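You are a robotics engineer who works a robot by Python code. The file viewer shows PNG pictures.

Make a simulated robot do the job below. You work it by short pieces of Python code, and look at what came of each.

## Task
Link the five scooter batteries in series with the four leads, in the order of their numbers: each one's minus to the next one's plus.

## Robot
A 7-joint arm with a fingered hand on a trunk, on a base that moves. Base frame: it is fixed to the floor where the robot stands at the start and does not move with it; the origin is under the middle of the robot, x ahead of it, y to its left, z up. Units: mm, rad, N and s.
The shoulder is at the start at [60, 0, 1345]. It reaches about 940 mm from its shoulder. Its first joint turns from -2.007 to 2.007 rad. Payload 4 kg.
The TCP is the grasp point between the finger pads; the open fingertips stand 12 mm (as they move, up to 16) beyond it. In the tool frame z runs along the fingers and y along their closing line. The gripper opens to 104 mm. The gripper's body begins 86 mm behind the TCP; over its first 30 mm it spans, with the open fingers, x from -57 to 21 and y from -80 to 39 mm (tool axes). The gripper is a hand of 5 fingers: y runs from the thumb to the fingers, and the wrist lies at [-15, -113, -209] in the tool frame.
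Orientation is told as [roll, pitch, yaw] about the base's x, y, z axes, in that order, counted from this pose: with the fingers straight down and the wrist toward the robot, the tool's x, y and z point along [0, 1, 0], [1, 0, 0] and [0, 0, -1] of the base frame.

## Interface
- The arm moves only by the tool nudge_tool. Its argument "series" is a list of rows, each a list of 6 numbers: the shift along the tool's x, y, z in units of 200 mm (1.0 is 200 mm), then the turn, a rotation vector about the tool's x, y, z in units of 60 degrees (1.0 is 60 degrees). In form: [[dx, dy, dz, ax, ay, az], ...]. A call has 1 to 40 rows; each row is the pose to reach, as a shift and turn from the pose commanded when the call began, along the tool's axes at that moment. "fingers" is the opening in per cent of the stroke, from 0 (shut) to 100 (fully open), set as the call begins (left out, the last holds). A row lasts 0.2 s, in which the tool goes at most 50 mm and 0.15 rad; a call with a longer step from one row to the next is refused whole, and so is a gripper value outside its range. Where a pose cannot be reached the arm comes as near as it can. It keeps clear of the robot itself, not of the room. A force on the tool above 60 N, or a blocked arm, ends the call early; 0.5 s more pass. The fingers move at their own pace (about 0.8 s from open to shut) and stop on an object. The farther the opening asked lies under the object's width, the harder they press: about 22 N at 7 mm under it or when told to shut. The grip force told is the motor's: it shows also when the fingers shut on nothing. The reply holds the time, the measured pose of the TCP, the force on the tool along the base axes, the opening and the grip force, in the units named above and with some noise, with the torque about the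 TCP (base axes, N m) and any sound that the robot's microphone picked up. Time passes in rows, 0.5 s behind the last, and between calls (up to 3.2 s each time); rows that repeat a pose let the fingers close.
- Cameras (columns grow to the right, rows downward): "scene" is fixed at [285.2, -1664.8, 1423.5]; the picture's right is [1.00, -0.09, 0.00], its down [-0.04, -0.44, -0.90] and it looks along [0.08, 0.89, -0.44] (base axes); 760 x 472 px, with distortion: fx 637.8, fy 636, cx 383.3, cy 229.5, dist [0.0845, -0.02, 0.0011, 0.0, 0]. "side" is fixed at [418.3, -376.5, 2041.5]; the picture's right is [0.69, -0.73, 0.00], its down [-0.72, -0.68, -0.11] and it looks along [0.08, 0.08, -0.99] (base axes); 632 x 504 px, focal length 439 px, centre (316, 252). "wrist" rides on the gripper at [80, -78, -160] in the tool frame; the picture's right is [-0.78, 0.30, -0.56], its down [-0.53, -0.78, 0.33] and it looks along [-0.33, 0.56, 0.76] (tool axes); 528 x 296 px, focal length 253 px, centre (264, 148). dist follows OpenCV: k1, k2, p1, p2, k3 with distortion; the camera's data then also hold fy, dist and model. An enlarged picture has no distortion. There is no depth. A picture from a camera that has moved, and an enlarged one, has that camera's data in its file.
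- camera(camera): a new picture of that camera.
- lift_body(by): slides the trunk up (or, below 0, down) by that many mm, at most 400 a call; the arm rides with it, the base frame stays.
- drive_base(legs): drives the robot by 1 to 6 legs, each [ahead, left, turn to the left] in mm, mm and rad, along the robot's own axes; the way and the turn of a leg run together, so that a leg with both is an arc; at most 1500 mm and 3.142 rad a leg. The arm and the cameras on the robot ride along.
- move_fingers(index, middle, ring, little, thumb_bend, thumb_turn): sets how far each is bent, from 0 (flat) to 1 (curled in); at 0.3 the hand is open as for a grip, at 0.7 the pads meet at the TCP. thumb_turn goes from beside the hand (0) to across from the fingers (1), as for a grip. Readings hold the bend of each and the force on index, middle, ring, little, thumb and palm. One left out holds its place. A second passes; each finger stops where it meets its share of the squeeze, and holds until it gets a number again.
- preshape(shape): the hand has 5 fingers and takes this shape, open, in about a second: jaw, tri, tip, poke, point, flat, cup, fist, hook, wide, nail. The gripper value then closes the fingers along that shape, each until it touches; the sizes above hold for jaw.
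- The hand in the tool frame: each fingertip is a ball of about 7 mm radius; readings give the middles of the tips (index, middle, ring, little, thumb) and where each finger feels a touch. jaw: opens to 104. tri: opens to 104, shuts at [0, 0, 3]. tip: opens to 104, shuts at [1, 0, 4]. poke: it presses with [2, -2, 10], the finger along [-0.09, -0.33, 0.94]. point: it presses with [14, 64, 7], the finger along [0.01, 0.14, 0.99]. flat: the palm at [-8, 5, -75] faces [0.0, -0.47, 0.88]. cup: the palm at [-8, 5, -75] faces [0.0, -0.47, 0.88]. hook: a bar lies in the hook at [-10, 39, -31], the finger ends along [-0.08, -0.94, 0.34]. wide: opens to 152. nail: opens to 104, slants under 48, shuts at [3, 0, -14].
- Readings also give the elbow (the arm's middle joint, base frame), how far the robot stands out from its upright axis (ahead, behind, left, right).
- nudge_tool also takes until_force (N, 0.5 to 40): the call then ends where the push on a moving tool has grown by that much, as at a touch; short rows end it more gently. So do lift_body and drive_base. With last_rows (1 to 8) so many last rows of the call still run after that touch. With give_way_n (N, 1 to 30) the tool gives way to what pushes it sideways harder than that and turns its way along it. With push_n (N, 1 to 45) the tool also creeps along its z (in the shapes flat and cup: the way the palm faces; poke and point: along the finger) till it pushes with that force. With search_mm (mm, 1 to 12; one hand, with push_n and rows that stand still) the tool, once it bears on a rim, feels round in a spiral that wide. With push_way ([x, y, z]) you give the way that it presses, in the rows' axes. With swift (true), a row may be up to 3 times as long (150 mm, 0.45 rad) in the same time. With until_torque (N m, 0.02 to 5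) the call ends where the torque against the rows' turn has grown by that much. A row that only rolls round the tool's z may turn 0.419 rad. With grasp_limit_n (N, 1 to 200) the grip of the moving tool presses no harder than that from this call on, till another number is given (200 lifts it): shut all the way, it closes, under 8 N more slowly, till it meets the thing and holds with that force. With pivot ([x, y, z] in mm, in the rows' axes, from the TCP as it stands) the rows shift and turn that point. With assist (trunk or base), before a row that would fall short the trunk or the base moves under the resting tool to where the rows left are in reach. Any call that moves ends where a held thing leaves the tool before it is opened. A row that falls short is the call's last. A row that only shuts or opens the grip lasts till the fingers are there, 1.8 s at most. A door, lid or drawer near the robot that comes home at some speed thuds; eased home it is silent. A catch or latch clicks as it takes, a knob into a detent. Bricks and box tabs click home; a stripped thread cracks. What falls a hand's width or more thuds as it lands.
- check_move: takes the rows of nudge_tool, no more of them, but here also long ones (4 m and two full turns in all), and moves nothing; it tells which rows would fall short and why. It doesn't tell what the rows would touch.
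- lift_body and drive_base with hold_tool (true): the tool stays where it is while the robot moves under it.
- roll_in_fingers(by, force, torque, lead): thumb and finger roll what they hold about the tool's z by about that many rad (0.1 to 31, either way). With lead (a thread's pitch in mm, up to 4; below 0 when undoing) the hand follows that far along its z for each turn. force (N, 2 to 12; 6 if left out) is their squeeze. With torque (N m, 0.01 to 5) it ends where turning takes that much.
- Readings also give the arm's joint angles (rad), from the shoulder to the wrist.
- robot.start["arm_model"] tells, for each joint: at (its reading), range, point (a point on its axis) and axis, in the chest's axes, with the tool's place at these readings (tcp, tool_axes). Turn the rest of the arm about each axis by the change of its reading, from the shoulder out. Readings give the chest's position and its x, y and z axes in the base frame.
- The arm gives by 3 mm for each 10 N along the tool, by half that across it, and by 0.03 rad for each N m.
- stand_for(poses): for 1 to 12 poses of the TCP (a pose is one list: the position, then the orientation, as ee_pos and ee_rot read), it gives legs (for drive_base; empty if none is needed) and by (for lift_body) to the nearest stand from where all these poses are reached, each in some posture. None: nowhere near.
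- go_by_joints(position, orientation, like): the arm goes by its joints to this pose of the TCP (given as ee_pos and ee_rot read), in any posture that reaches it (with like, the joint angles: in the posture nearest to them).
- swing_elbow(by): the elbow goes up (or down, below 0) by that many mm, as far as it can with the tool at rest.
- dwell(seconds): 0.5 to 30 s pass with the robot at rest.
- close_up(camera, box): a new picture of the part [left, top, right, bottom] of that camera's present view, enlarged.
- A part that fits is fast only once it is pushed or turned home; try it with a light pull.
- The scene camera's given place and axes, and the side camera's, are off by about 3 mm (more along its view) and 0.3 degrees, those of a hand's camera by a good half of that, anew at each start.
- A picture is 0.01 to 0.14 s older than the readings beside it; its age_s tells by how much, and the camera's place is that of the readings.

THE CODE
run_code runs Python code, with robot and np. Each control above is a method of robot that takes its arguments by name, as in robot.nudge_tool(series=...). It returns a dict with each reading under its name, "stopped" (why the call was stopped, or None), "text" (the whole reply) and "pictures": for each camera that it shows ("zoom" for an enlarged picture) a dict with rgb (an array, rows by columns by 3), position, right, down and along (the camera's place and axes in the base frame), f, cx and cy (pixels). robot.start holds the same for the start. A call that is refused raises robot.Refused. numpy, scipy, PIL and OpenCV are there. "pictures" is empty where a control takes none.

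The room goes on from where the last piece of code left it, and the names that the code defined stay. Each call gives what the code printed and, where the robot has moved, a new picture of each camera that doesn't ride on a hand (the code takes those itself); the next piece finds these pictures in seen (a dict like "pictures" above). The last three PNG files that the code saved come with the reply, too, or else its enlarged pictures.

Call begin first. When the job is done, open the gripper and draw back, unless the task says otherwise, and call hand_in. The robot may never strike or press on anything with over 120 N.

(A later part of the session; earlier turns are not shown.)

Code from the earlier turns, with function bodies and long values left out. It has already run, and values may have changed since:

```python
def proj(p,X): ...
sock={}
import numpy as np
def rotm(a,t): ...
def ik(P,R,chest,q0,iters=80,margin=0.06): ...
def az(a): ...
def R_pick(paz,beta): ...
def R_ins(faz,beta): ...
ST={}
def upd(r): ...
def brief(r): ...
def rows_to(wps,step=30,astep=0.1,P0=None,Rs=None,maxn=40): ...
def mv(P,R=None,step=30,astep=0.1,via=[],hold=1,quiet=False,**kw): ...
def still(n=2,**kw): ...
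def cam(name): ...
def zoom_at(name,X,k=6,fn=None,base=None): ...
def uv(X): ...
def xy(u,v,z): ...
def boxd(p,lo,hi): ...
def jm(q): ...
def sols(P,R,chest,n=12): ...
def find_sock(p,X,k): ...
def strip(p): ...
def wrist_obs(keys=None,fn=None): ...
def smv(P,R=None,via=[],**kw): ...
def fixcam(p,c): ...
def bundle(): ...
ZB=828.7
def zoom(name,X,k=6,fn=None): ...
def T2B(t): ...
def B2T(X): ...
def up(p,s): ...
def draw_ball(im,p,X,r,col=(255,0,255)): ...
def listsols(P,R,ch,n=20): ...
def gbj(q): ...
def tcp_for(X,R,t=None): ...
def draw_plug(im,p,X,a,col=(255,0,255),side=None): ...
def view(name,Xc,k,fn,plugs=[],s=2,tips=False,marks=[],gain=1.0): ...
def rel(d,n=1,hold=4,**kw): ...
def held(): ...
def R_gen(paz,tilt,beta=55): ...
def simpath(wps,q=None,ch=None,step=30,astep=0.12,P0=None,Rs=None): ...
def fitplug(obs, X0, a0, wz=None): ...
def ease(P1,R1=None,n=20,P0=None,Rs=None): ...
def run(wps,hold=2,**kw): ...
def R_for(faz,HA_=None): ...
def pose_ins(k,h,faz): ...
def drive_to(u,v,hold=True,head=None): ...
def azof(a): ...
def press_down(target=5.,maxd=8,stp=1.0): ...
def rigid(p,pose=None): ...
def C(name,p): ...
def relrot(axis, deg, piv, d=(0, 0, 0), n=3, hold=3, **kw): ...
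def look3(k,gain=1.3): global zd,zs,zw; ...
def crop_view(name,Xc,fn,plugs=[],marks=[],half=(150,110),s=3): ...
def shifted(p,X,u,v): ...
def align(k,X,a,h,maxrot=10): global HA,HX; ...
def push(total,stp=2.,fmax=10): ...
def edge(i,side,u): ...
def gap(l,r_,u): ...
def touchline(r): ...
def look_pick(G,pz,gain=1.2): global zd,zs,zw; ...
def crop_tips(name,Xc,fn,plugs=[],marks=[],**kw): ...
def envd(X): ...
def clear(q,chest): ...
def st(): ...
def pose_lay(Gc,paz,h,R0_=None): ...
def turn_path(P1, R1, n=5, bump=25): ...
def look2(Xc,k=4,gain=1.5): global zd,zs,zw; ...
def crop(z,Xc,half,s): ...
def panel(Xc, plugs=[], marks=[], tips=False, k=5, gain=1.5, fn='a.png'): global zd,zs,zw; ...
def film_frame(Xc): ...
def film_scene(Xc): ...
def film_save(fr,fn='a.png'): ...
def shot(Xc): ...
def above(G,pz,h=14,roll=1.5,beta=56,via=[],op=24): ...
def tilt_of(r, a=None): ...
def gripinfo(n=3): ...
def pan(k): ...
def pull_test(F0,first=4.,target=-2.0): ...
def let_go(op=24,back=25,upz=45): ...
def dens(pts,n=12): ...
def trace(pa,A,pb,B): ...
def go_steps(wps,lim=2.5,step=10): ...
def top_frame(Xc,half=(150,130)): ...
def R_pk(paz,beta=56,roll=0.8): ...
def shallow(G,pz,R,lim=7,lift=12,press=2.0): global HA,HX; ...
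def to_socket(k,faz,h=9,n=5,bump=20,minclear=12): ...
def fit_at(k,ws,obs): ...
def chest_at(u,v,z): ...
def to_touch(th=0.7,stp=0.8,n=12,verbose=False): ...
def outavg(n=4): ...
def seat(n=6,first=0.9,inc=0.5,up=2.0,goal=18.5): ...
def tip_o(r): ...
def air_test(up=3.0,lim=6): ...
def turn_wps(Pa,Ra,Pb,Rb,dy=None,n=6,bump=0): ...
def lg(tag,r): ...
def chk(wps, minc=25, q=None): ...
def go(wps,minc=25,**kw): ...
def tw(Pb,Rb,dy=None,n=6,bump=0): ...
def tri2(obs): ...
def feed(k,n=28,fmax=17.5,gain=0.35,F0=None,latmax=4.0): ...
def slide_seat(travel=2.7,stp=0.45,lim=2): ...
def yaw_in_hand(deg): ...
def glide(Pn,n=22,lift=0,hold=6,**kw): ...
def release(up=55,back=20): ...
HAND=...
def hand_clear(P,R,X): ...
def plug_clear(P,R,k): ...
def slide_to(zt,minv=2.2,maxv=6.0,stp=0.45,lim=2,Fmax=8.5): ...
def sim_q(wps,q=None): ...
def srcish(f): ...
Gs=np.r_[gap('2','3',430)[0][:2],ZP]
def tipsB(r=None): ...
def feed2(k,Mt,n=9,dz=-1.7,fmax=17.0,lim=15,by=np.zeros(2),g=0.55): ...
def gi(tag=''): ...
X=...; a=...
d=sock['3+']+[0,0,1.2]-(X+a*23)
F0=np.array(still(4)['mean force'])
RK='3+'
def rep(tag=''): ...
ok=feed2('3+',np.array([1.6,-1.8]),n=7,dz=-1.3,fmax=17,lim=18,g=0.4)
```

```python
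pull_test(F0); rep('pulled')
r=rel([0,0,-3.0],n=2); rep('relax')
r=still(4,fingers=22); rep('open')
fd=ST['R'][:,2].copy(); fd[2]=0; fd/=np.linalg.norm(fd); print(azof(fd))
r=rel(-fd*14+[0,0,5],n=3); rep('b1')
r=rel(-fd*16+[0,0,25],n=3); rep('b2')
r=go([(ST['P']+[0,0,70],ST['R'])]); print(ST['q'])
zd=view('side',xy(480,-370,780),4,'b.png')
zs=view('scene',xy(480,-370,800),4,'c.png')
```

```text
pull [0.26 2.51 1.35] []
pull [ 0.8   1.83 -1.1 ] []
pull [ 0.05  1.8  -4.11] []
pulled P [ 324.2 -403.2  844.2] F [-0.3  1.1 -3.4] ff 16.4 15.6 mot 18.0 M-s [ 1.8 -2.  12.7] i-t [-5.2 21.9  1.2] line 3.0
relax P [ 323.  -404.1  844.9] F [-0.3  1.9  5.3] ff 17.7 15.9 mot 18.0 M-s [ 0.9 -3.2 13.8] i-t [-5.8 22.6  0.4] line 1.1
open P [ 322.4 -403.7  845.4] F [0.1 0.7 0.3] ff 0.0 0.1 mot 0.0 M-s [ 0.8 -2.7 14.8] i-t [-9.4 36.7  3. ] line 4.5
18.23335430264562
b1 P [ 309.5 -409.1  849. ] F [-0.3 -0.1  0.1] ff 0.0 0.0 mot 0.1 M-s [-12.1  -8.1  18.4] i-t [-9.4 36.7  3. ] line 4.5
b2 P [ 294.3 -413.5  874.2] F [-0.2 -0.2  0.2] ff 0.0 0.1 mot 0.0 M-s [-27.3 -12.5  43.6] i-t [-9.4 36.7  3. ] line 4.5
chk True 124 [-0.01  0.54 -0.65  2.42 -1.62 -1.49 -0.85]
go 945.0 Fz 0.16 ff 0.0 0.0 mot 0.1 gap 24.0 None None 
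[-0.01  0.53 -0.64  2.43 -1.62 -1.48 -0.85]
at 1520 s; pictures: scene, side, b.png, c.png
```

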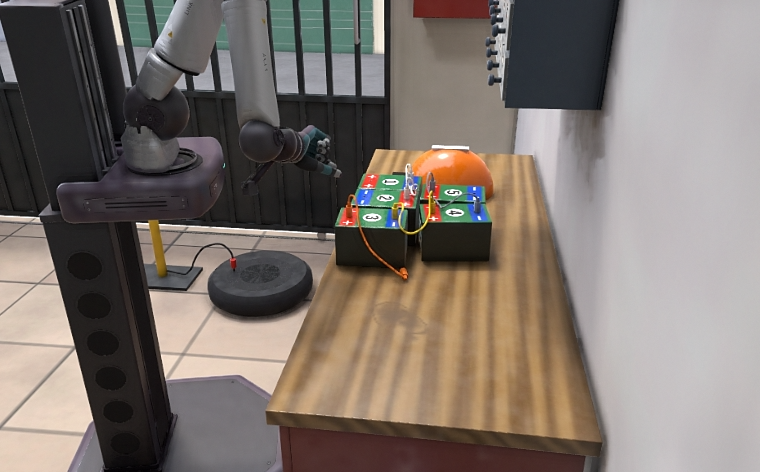

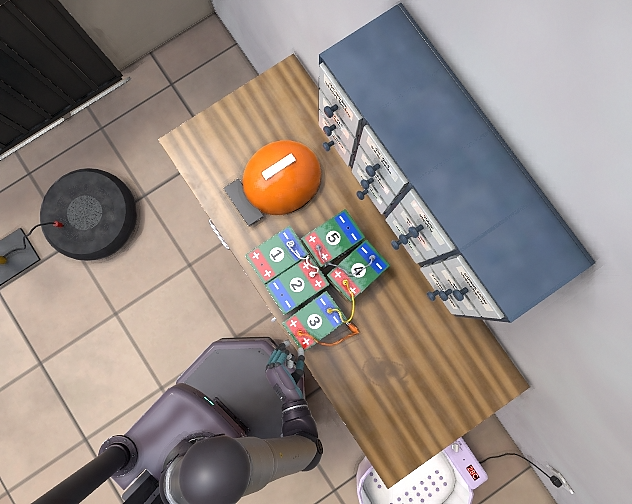

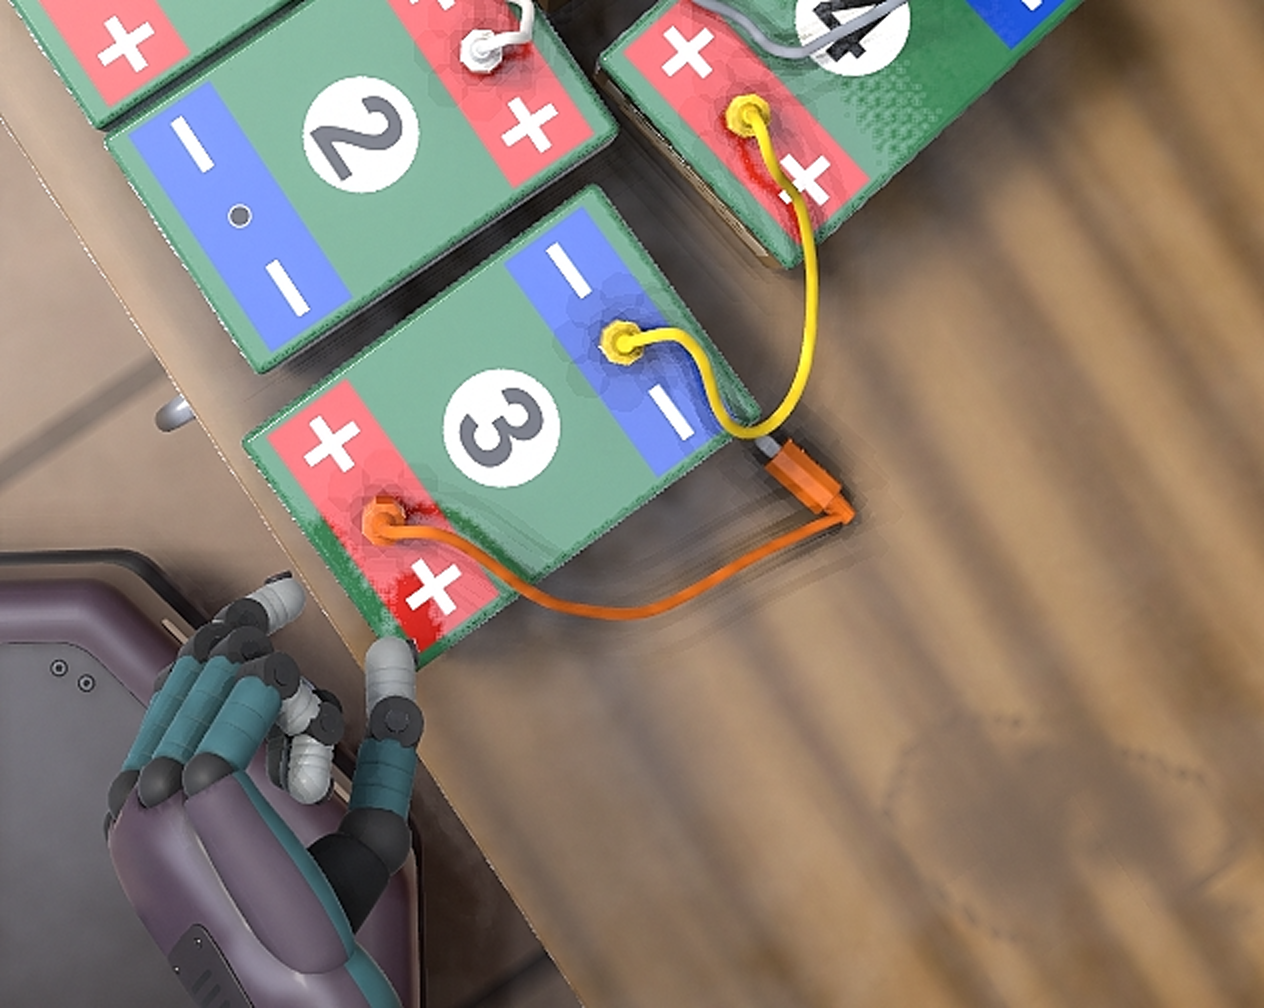

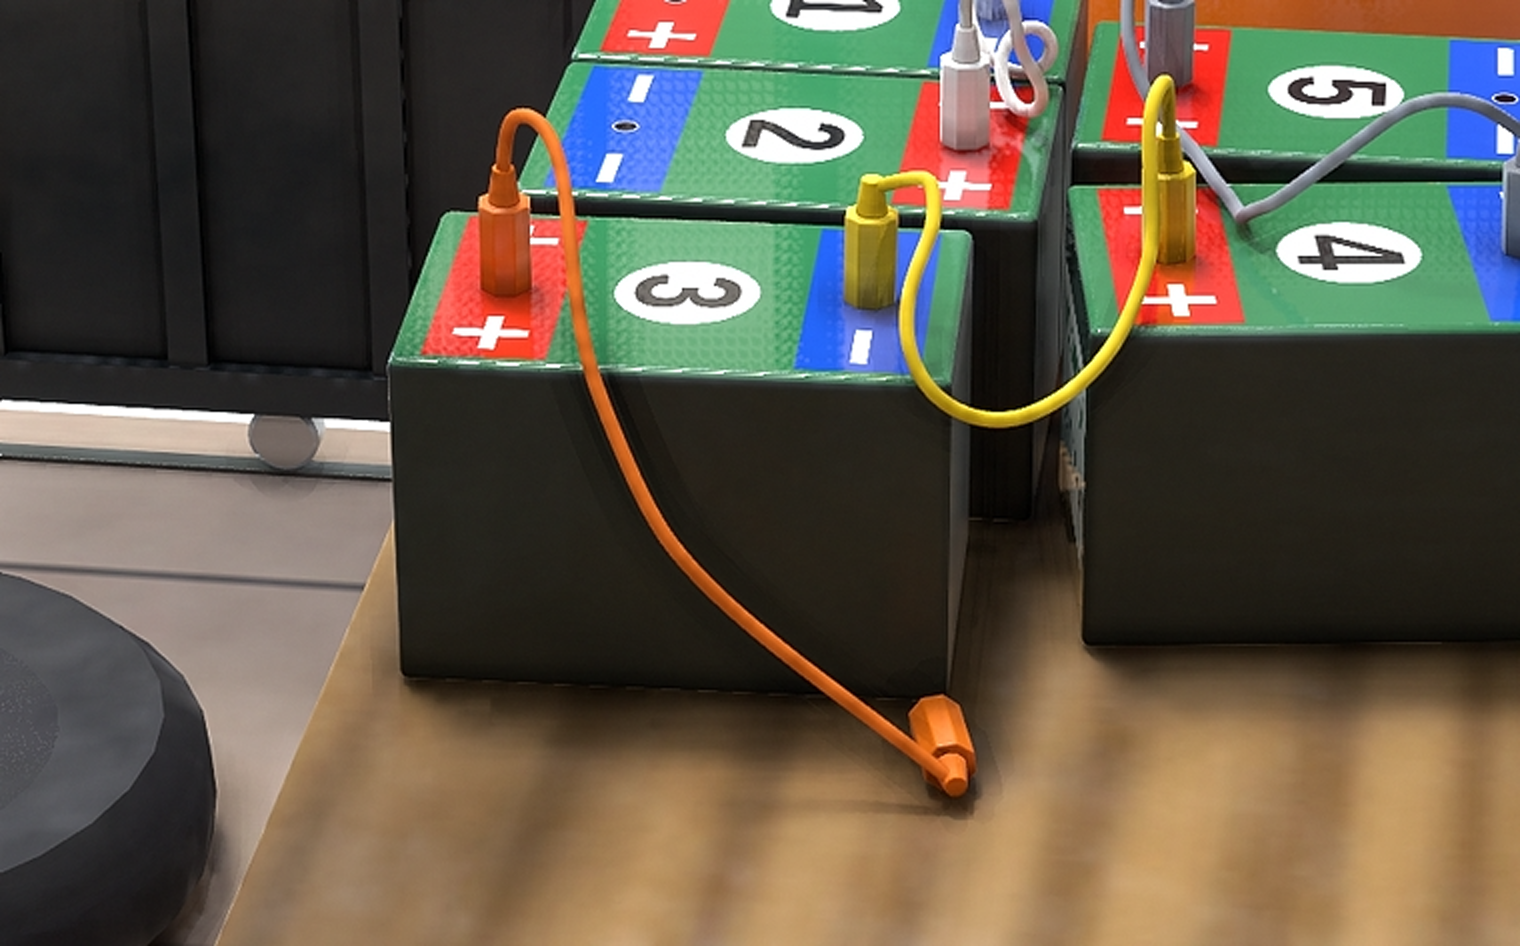

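```python
Xf=xy(535,-398,738)
panel(Xf,[(Xf,az(93))],k=2)
```

```text
at 1520 s; pictures: a.png
```

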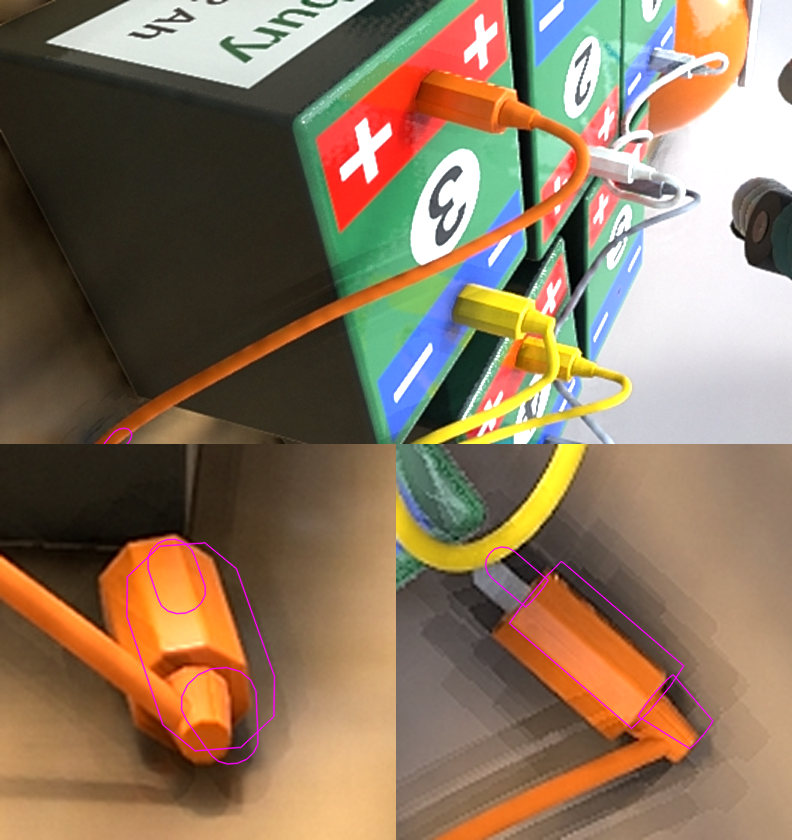

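```python
OF,af=fitplug([(zd,474,570,22.5),(zd,686,749,-22),(zd,526,604,12.7),(zs,207,741,-22),(zs,157,590,12.7)],Xf,az(93),wz=738.2)
print(OF,uv(OF),af,azof(af))
zd_=view('side',xy(480,-370,780),4,'tmp1.png'); zs_=view('scene',xy(480,-370,800),4,'tmp2.png')
def trace2(pd,ps):
    # match points of side polyline to scene polyline by ray distance
    def dens_(p,n=60):
        p=np.array(p,float); s=np.r_[0,np.cumsum(np.linalg.norm(np.diff(p,axis=0),axis=1))]
        t=np.linspace(0,s[-1],n); return np.c_[np.interp(t,s,p[:,0]),np.interp(t,s,p[:,1])]
    D=dens_(pd,300); out=[]
    for q in dens_(ps,16):
        best=None
        for d in D:
            X=tri2([(zs_,*q),(zd_,*d)]); e=np.linalg.norm(np.array(proj(zd_,X))-d)
            if best is None or e<best[0]: best=(e,X)
        out.append(best[1])
    return np.array(out)
oc=trace2([(845,517),(790,540),(720,578),(660,607),(620,613),(560,603),(510,575),(470,548)],[(950,778),(850,700),(760,630),(680,555),(630,470),(595,380)])
yc=trace2([(715,385),(730,420),(755,433),(785,420),(803,380),(812,320),(810,250)],[(908,330),(930,390),(1000,420),(1070,395),(1125,330),(1148,260)])
print(np.round([uv(p) for p in oc[::2]])); print(np.round([uv(p) for p in yc[::2]]))
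def box_clear(P,R):
    m=1e9
    for a_,b_,r_ in HAND+[((-9.7,-2.4,-58.5),(-12,22,-40),9),((-37,-5,-71),(-42,22,-55),9)]:
        for s in np.linspace(0,1,8):
            X=P+R@(np.array(a_)*(1-s)+np.array(b_)*s)
            m=min(m,boxd(uv(X),(378,-369,0),(529,-270,829))-r_,boxd(uv(X),(555,-335,0),(710,-215,829))-r_)
    return m
for beta in (56,65,72,80,90):
    R=R_pk(azof(af),beta,0.8); P=OF+[0,0,3.5]-R@np.array([0.8,0,4.3])+[0,0,-3.5+0.5]
    print(beta,'box',round(box_clear(P,R),1),'ocord',np.round([hand_clear(P,R,p) for p in oc[1:8]]),'yellow',round(min(hand_clear(P,R,p) for p in yc),1),'3+',round(plug_clear(P,R,'3+')),'3-',round(plug_clear(P,R,'3-')),sim_q(tw(xy(480,-470,900),R,n=8)+[(P+[0,0,60]-af*30,R),(P,R)]))
```

```text
res [ 0.6 -0.4  0.1 -0.4 -0.4  0.5 -0.1 -0.1 -0.2  0.2]
[ 432.7  -504.52  738.26] [ 531.79 -398.52  738.26] [-0.05  1.    0.  ] 93.01689970403504
[[ 536. -418.  740.]
 [ 520. -414.  750.]
 [ 505. -411.  760.]
 [ 489. -408.  771.]
 [ 475. -405.  782.]
 [ 461. -401.  795.]
 [ 450. -394.  809.]
 [ 441. -383.  823.]]
[[ 518. -359.  840.]
 [ 521. -348.  821.]
 [ 533. -370.  825.]
 [ 545. -365.  819.]
 [ 557. -354.  819.]
 [ 565. -342.  823.]
 [ 573. -329.  829.]
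 [ 575. -327.  842.]]
56 box 21.8 ocord [ 5. -1. -6. -3.  1.  7. 15.] yellow 55.5 3+ 132 3- 108 (True, 61, np.float64(0.92), array([ 0.12,  1.19, -0.48,  1.73, -1.24, -1.13,  1.36]))
65 box 21.8 ocord [ 6. -1. -7. -6. -3.  3. 10.] yellow 44.2 3+ 107 3- 98 (True, 64, np.float64(0.86), array([ 0.05,  1.13, -0.49,  1.81, -1.17, -1.  ,  1.26]))
72 box 21.8 ocord [ 6.  0. -6. -8. -6. -0.  7.] yellow 33.7 3+ 88 3- 85 (True, 53, np.float64(0.81), array([-0.02,  1.09, -0.5 ,  1.86, -1.09, -0.89,  1.16]))
80 box 21.8 ocord [ 6.  1. -4. -9. -9. -4.  3.] yellow 21.4 3+ 65 3- 68 (True, 40, np.float64(0.72), array([-0.1 ,  1.06, -0.5 ,  1.91, -0.98, -0.77,  1.04]))
90 box 7.5 ocord [ 7.  2. -2. -5. -9. -6. -1.] yellow 5.8 3+ 38 3- 47 (True, 23, np.float64(0.56), array([-0.21,  1.04, -0.52,  1.95, -0.78, -0.63,  0.85]))
at 1520 s; pictures: tmp1.png, tmp2.png
```

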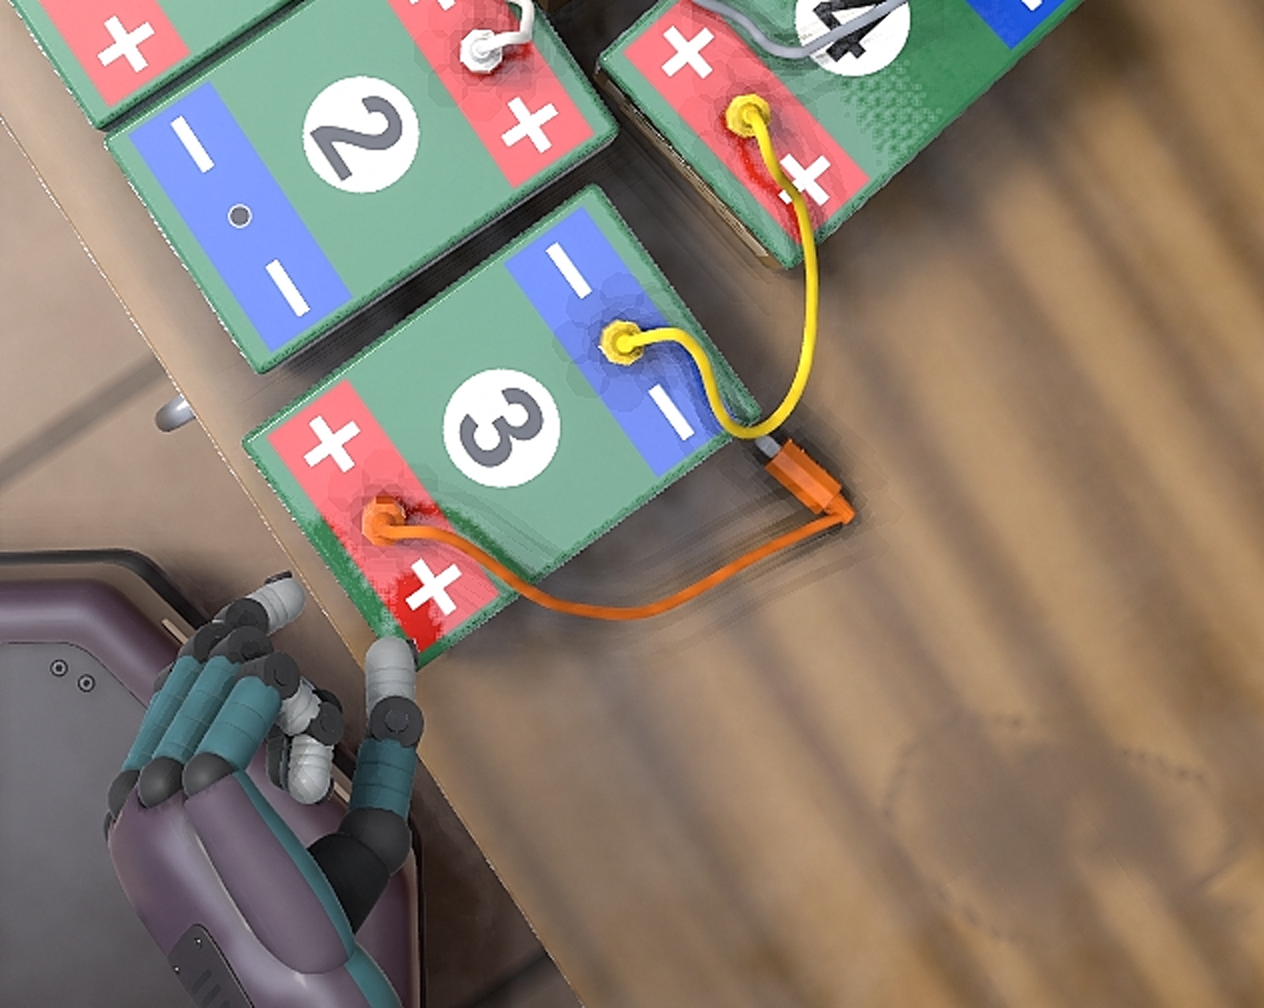

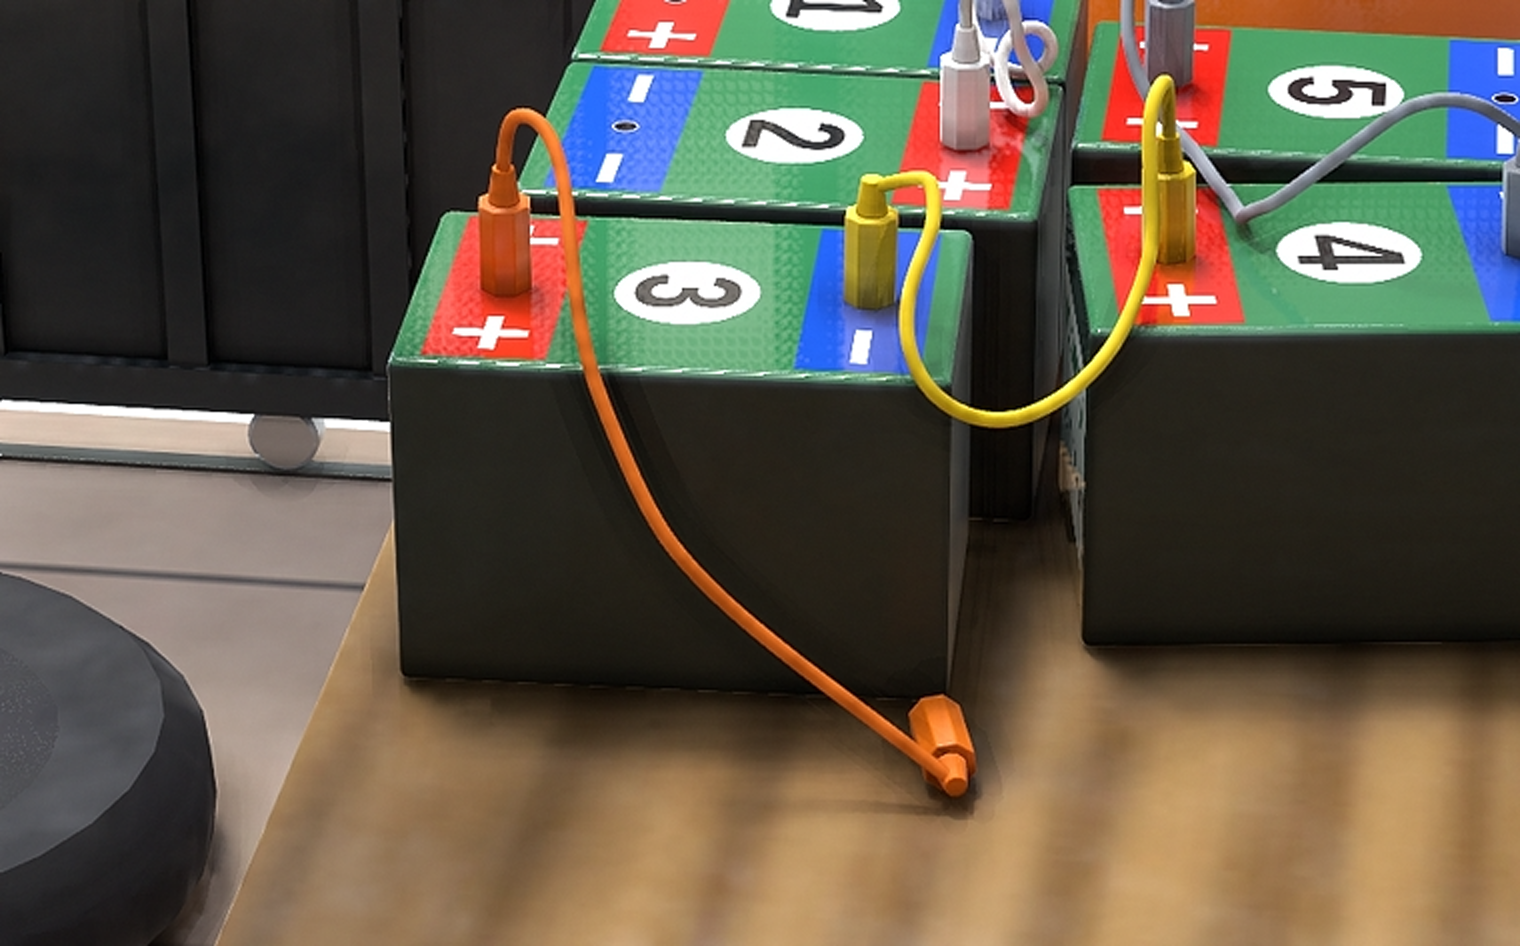

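```python
pzf=azof(af)
Rf=R_pk(pzf,80,0.8); Pf=OF+[0,0,0.5]-Rf@np.array([0.8,0,4.3]); print(Pf)
w=tw(xy(490,-450,930),Rf,n=8,bump=15)
print([round(plug_clear(p,R_,'3+')) for p,R_ in w],sim_q(w))
r=go(w,fingers=24,grasp_limit_n=200)
r=go([(Pf+[0,0,70]-af*8,Rf),(Pf+[0,0,16],Rf)],step=15); gi(); print(ST['q'],ST['P']-Pf)
panel(OF,[(OF,af)],tips=True)
```

```text
[ 432.84 -506.05  742.86]
[76, 81, 90, 102, 114, 128, 141, 151] (True, 171, np.float64(0.65), array([-0.17,  0.51, -0.79,  2.08, -1.65, -0.77,  1.48]))
chk True 171 [-0.17  0.51 -0.79  2.08 -1.65 -0.77  1.48]
go 927.4 Fz -0.12 ff 0.1 0.0 mot 0.0 gap 25.0 None None 
chk True 47 [-0.12  1.02 -0.54  1.92 -1.01 -0.77  1.09]
go 760.7 Fz -0.43 ff 0.0 0.0 mot 0.0 gap 25.0 None None 
 [ 532.1 -398.8  760.7] gap 25.0 mot 0.0 ff 0.0 0.0 F [0.36, -0.02, -0.43] None   None
[-0.13  1.02 -0.55  1.93 -1.02 -0.77  1.09] [ 0.06  1.15 17.84]
at 1527 s; pictures: scene, side, a.png
```

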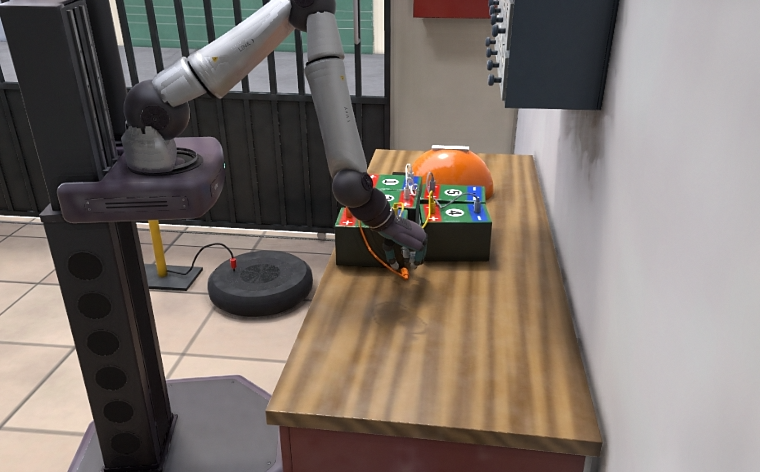

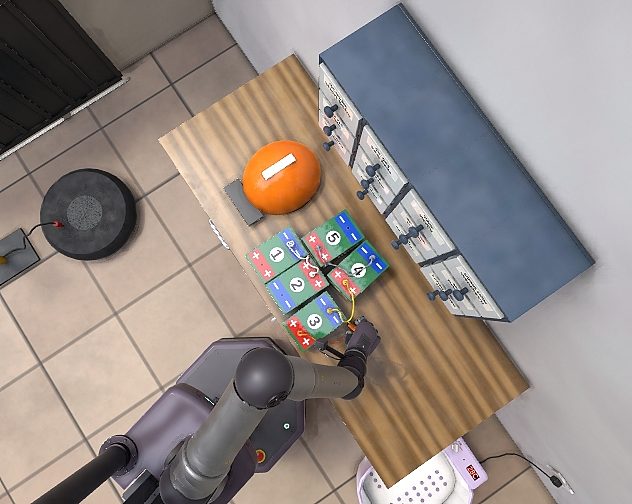

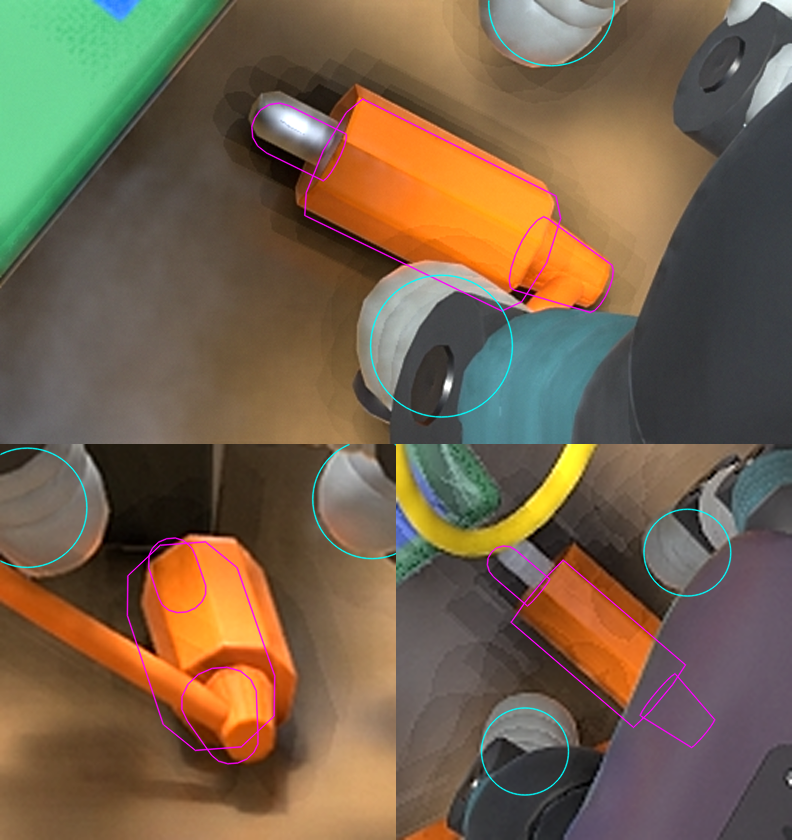

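```python
F0=np.array(still(3)['mean force'])
r=rel([1.2,0,-14.0],n=3); gi()
r=to_touch(th=1.3); gi()
panel(OF,[(OF,af)],tips=True)
```

```text
[ 533.9 -398.   746.6] gap 21.5 mot 0.0 ff 0.1 0.0 F [-0.02, 0.26, 0.56] None   None
 [ 534.6 -399.3  741.6] gap 22.2 mot 0.0 ff 1.9 0.0 F [-0.17, -0.04, 1.55] None [-4.2, 20.2, 11.1] None None
at 1536 s; pictures: scene, side, a.png
```

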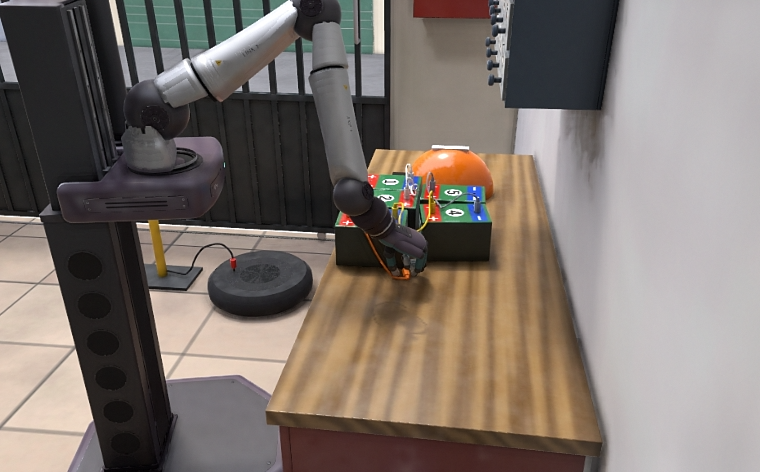

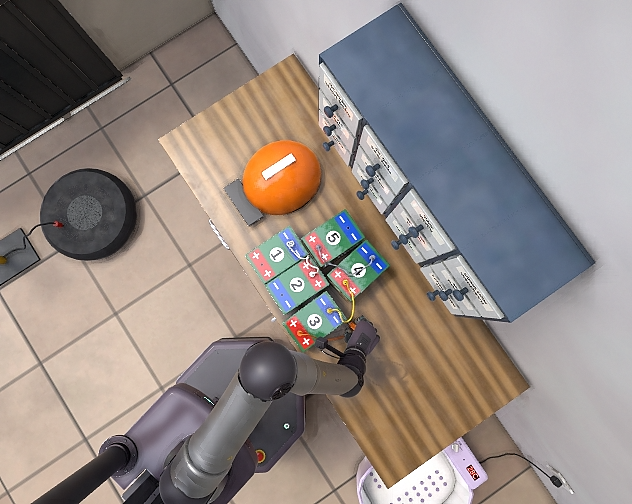

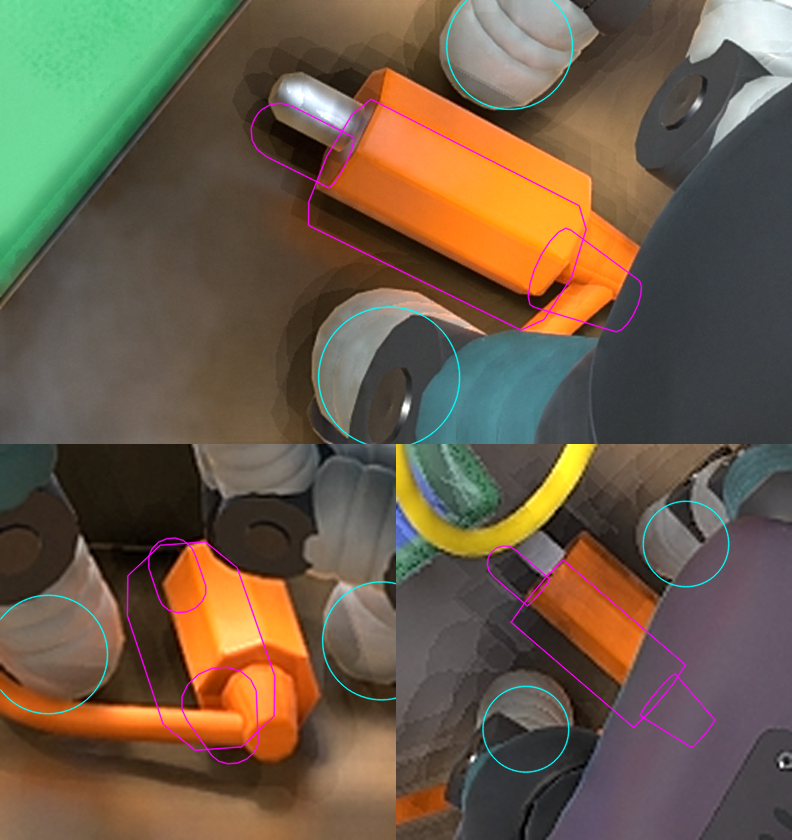

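```python
r=rel(ST['R'][:,1]*np.array([1,1,0])*1.3,hold=2)
r=still(7,fingers=0,grasp_limit_n=9)
HA=ST['R'].T@af; HX=np.array([0.5,0,4.3]); gi('shut')
r=rel(np.array([0,0,13])-af*4,n=3); gi('up')
r=still(8); gi('hold')
X,a=held()
panel(X,[(X,a)],tips=True)
```

```text
shut [ 535.1 -398.   742.2] gap 5.9 mot 8.6 ff 12.8 10.4 F [-0.02, -0.38, 3.82] (5.0, 16.2) [-0.3, 8.0, 6.0] [-0.4, -8.1, 4.0] None
up [ 535.3 -403.1  753.5] gap 5.5 mot 9.5 ff 9.4 9.6 F [-0.19, -0.08, -0.19] (4.4, 15.2) [1.4, 6.9, 5.2] [0.5, -8.2, 4.0] None
hold [ 535.3 -402.9  753.4] gap 5.5 mot 9.1 ff 9.3 9.5 F [-0.04, -0.11, -0.18] (3.9, 15.5) [0.9, 7.3, 4.3] [0.2, -8.2, 3.8] None
at 1542 s; pictures: scene, side, a.png
```

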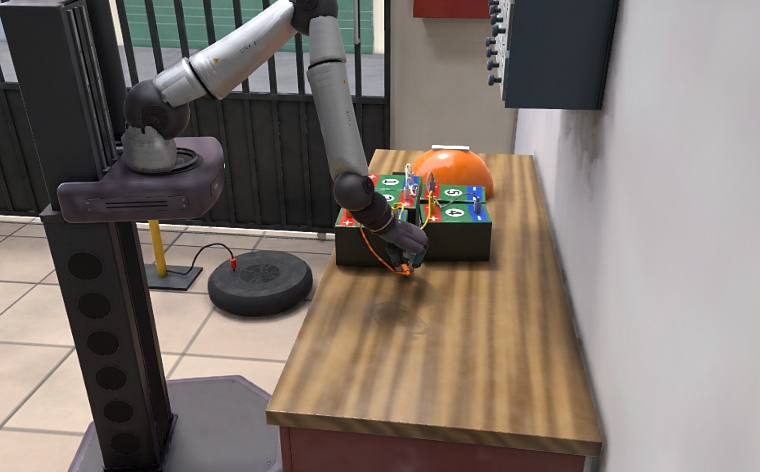

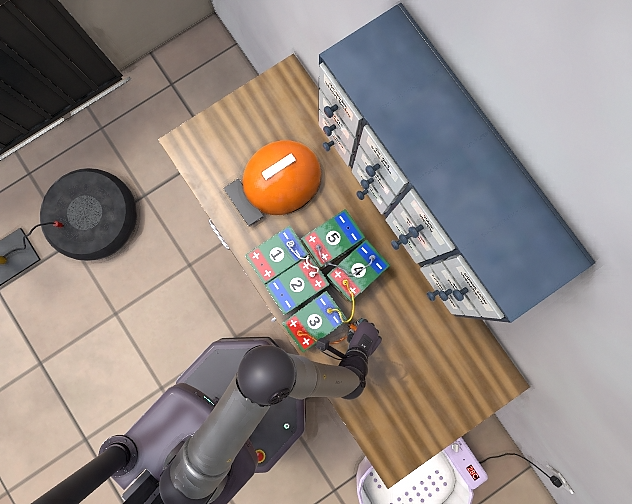

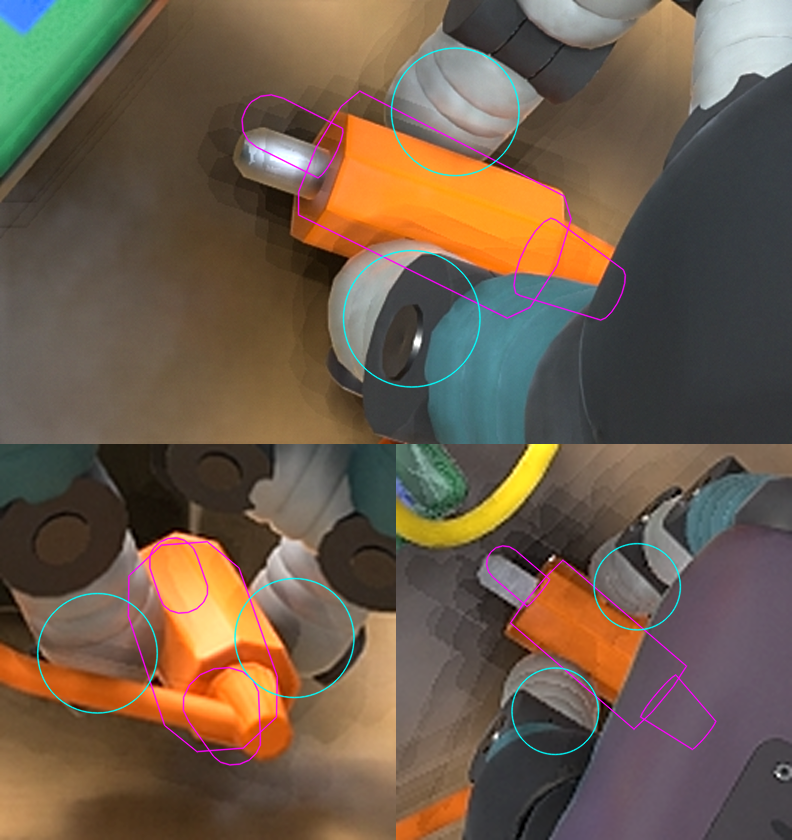

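```python
HA=ST['R'].T@az(pzf+7)
Pl,Rl=pose_lay(Gs,78.5,14)
Rm=pose_lay(Gs,88,14)[1]
w=[(xy(520,-420,790),ST['R']),(xy(490,-425,850),Rm),(xy(458,-400,880),Rl),(xy(448,-330,882),Rl),(xy(438,-285,870),Rl),(Pl,Rl)]
ww=[(ST['P'],ST['R'])]+w
cl=[]
for (p0,R0_),(p1,R1_) in zip(ww[:-1],ww[1:]):
    for s in (0.33,0.66,1):
        p=p0+(p1-p0)*s; cl.append((round(box_clear(p,R1_)),round(plug_clear(p,R1_,'3+')),round(plug_clear(p,R1_,'3-'))))
print(cl,sim_q(w))
r=go(w[:4],step=12); gi()
zd_=view('side',xy(450,-350,830),4,'b.png'); zs_=view('scene',xy(450,-350,840),4,'c.png')
```

```text
[(29, 86, 81), (33, 98, 86), (37, 110, 92), (42, 100, 93), (44, 103, 90), (48, 103, 91), (44, 89, 85), (43, 81, 80), (46, 74, 77), (39, 54, 58), (39, 35, 41), (40, 22, 30), (36, 17, 26), (32, 19, 28), (28, 28, 35), (23, 32, 39), (17, 36, 41), (12, 41, 45)] (True, 63, np.float64(0.28), array([-0.92,  0.66, -0.75,  2.3 , -0.43, -0.3 ,  1.26]))
chk True 63 [-0.66  0.51 -0.71  2.32 -0.69 -0.31  1.24]
go 882.1 Fz -0.43 ff 9.3 9.5 mot 9.1 gap 5.5 [1.0, 6.8, 5.2] [0.2, -7.5, 4.1] 
 [ 447.7 -327.9  882.1] gap 5.5 mot 9.1 ff 9.3 9.5 F [-0.03, 0.09, -0.43] (4.4, 14.4) [1.0, 6.8, 5.2] [0.2, -7.5, 4.1] None
at 1547 s; pictures: scene, side, b.png, c.png
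```

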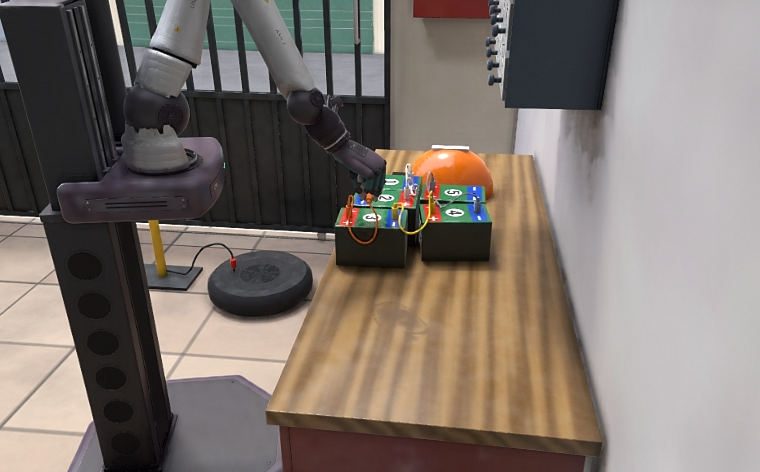

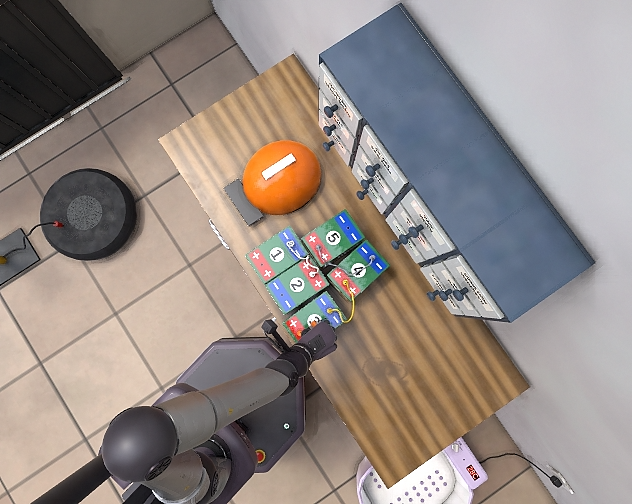

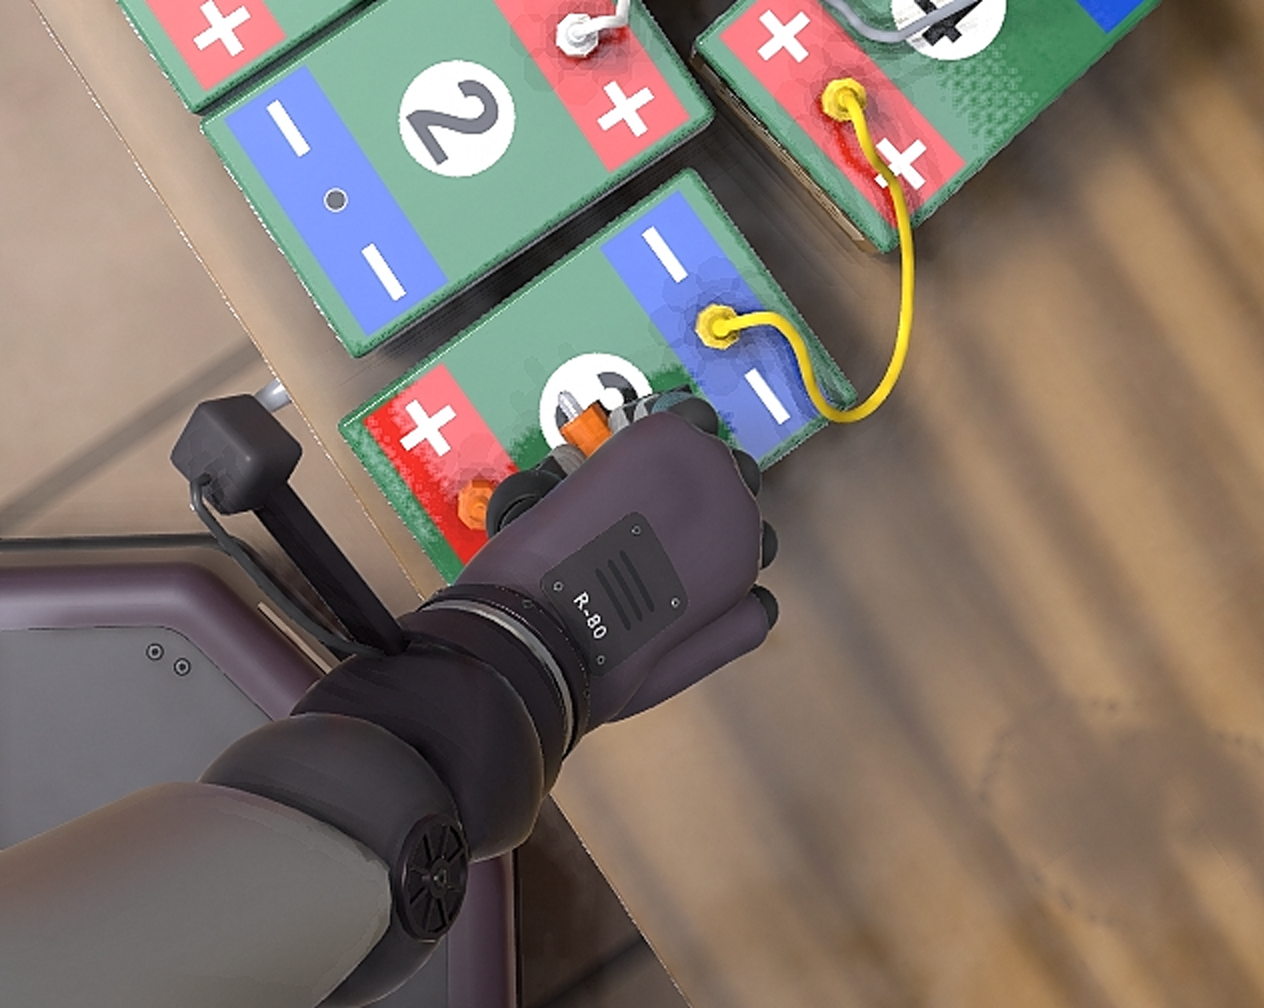

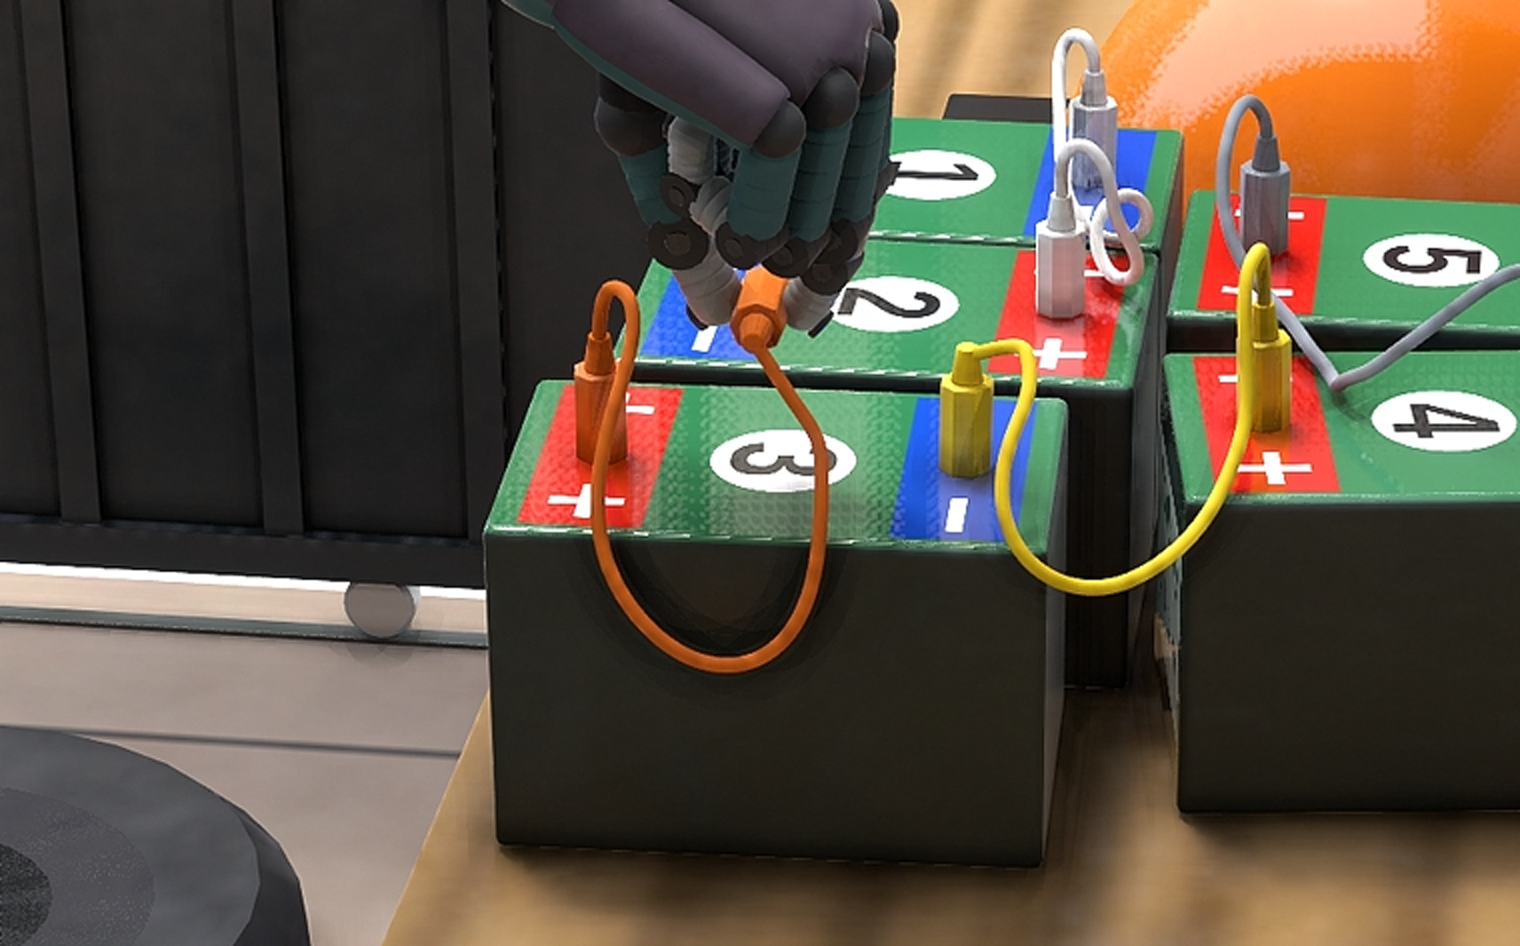

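```python
Pl7,Rl=pose_lay(Gs,78.5,7)
r=go([w[4],w[5],(Pl7,Rl)],step=8); gi()
X,a=held()
panel(X,[(X,a)],tips=True,marks=[np.r_[Gs[:2],ZB]])
zs_=view('scene',xy(440,-300,850),6,'c.png')
```

```text
chk True 93 [-0.92  0.69 -0.74  2.29 -0.41 -0.32  1.25]
go 847.4 Fz -0.45 ff 9.4 9.5 mot 9.1 gap 5.5 [0.2, 6.5, 4.6] [-0.2, -7.6, 4.5] 
 [ 430.6 -265.9  847.4] gap 5.5 mot 9.1 ff 9.4 9.5 F [0.33, -0.16, -0.45] (4.4, 14.1) [0.2, 6.5, 4.6] [-0.2, -7.6, 4.5] None
at 1550 s; pictures: scene, side, a.png, c.png
```

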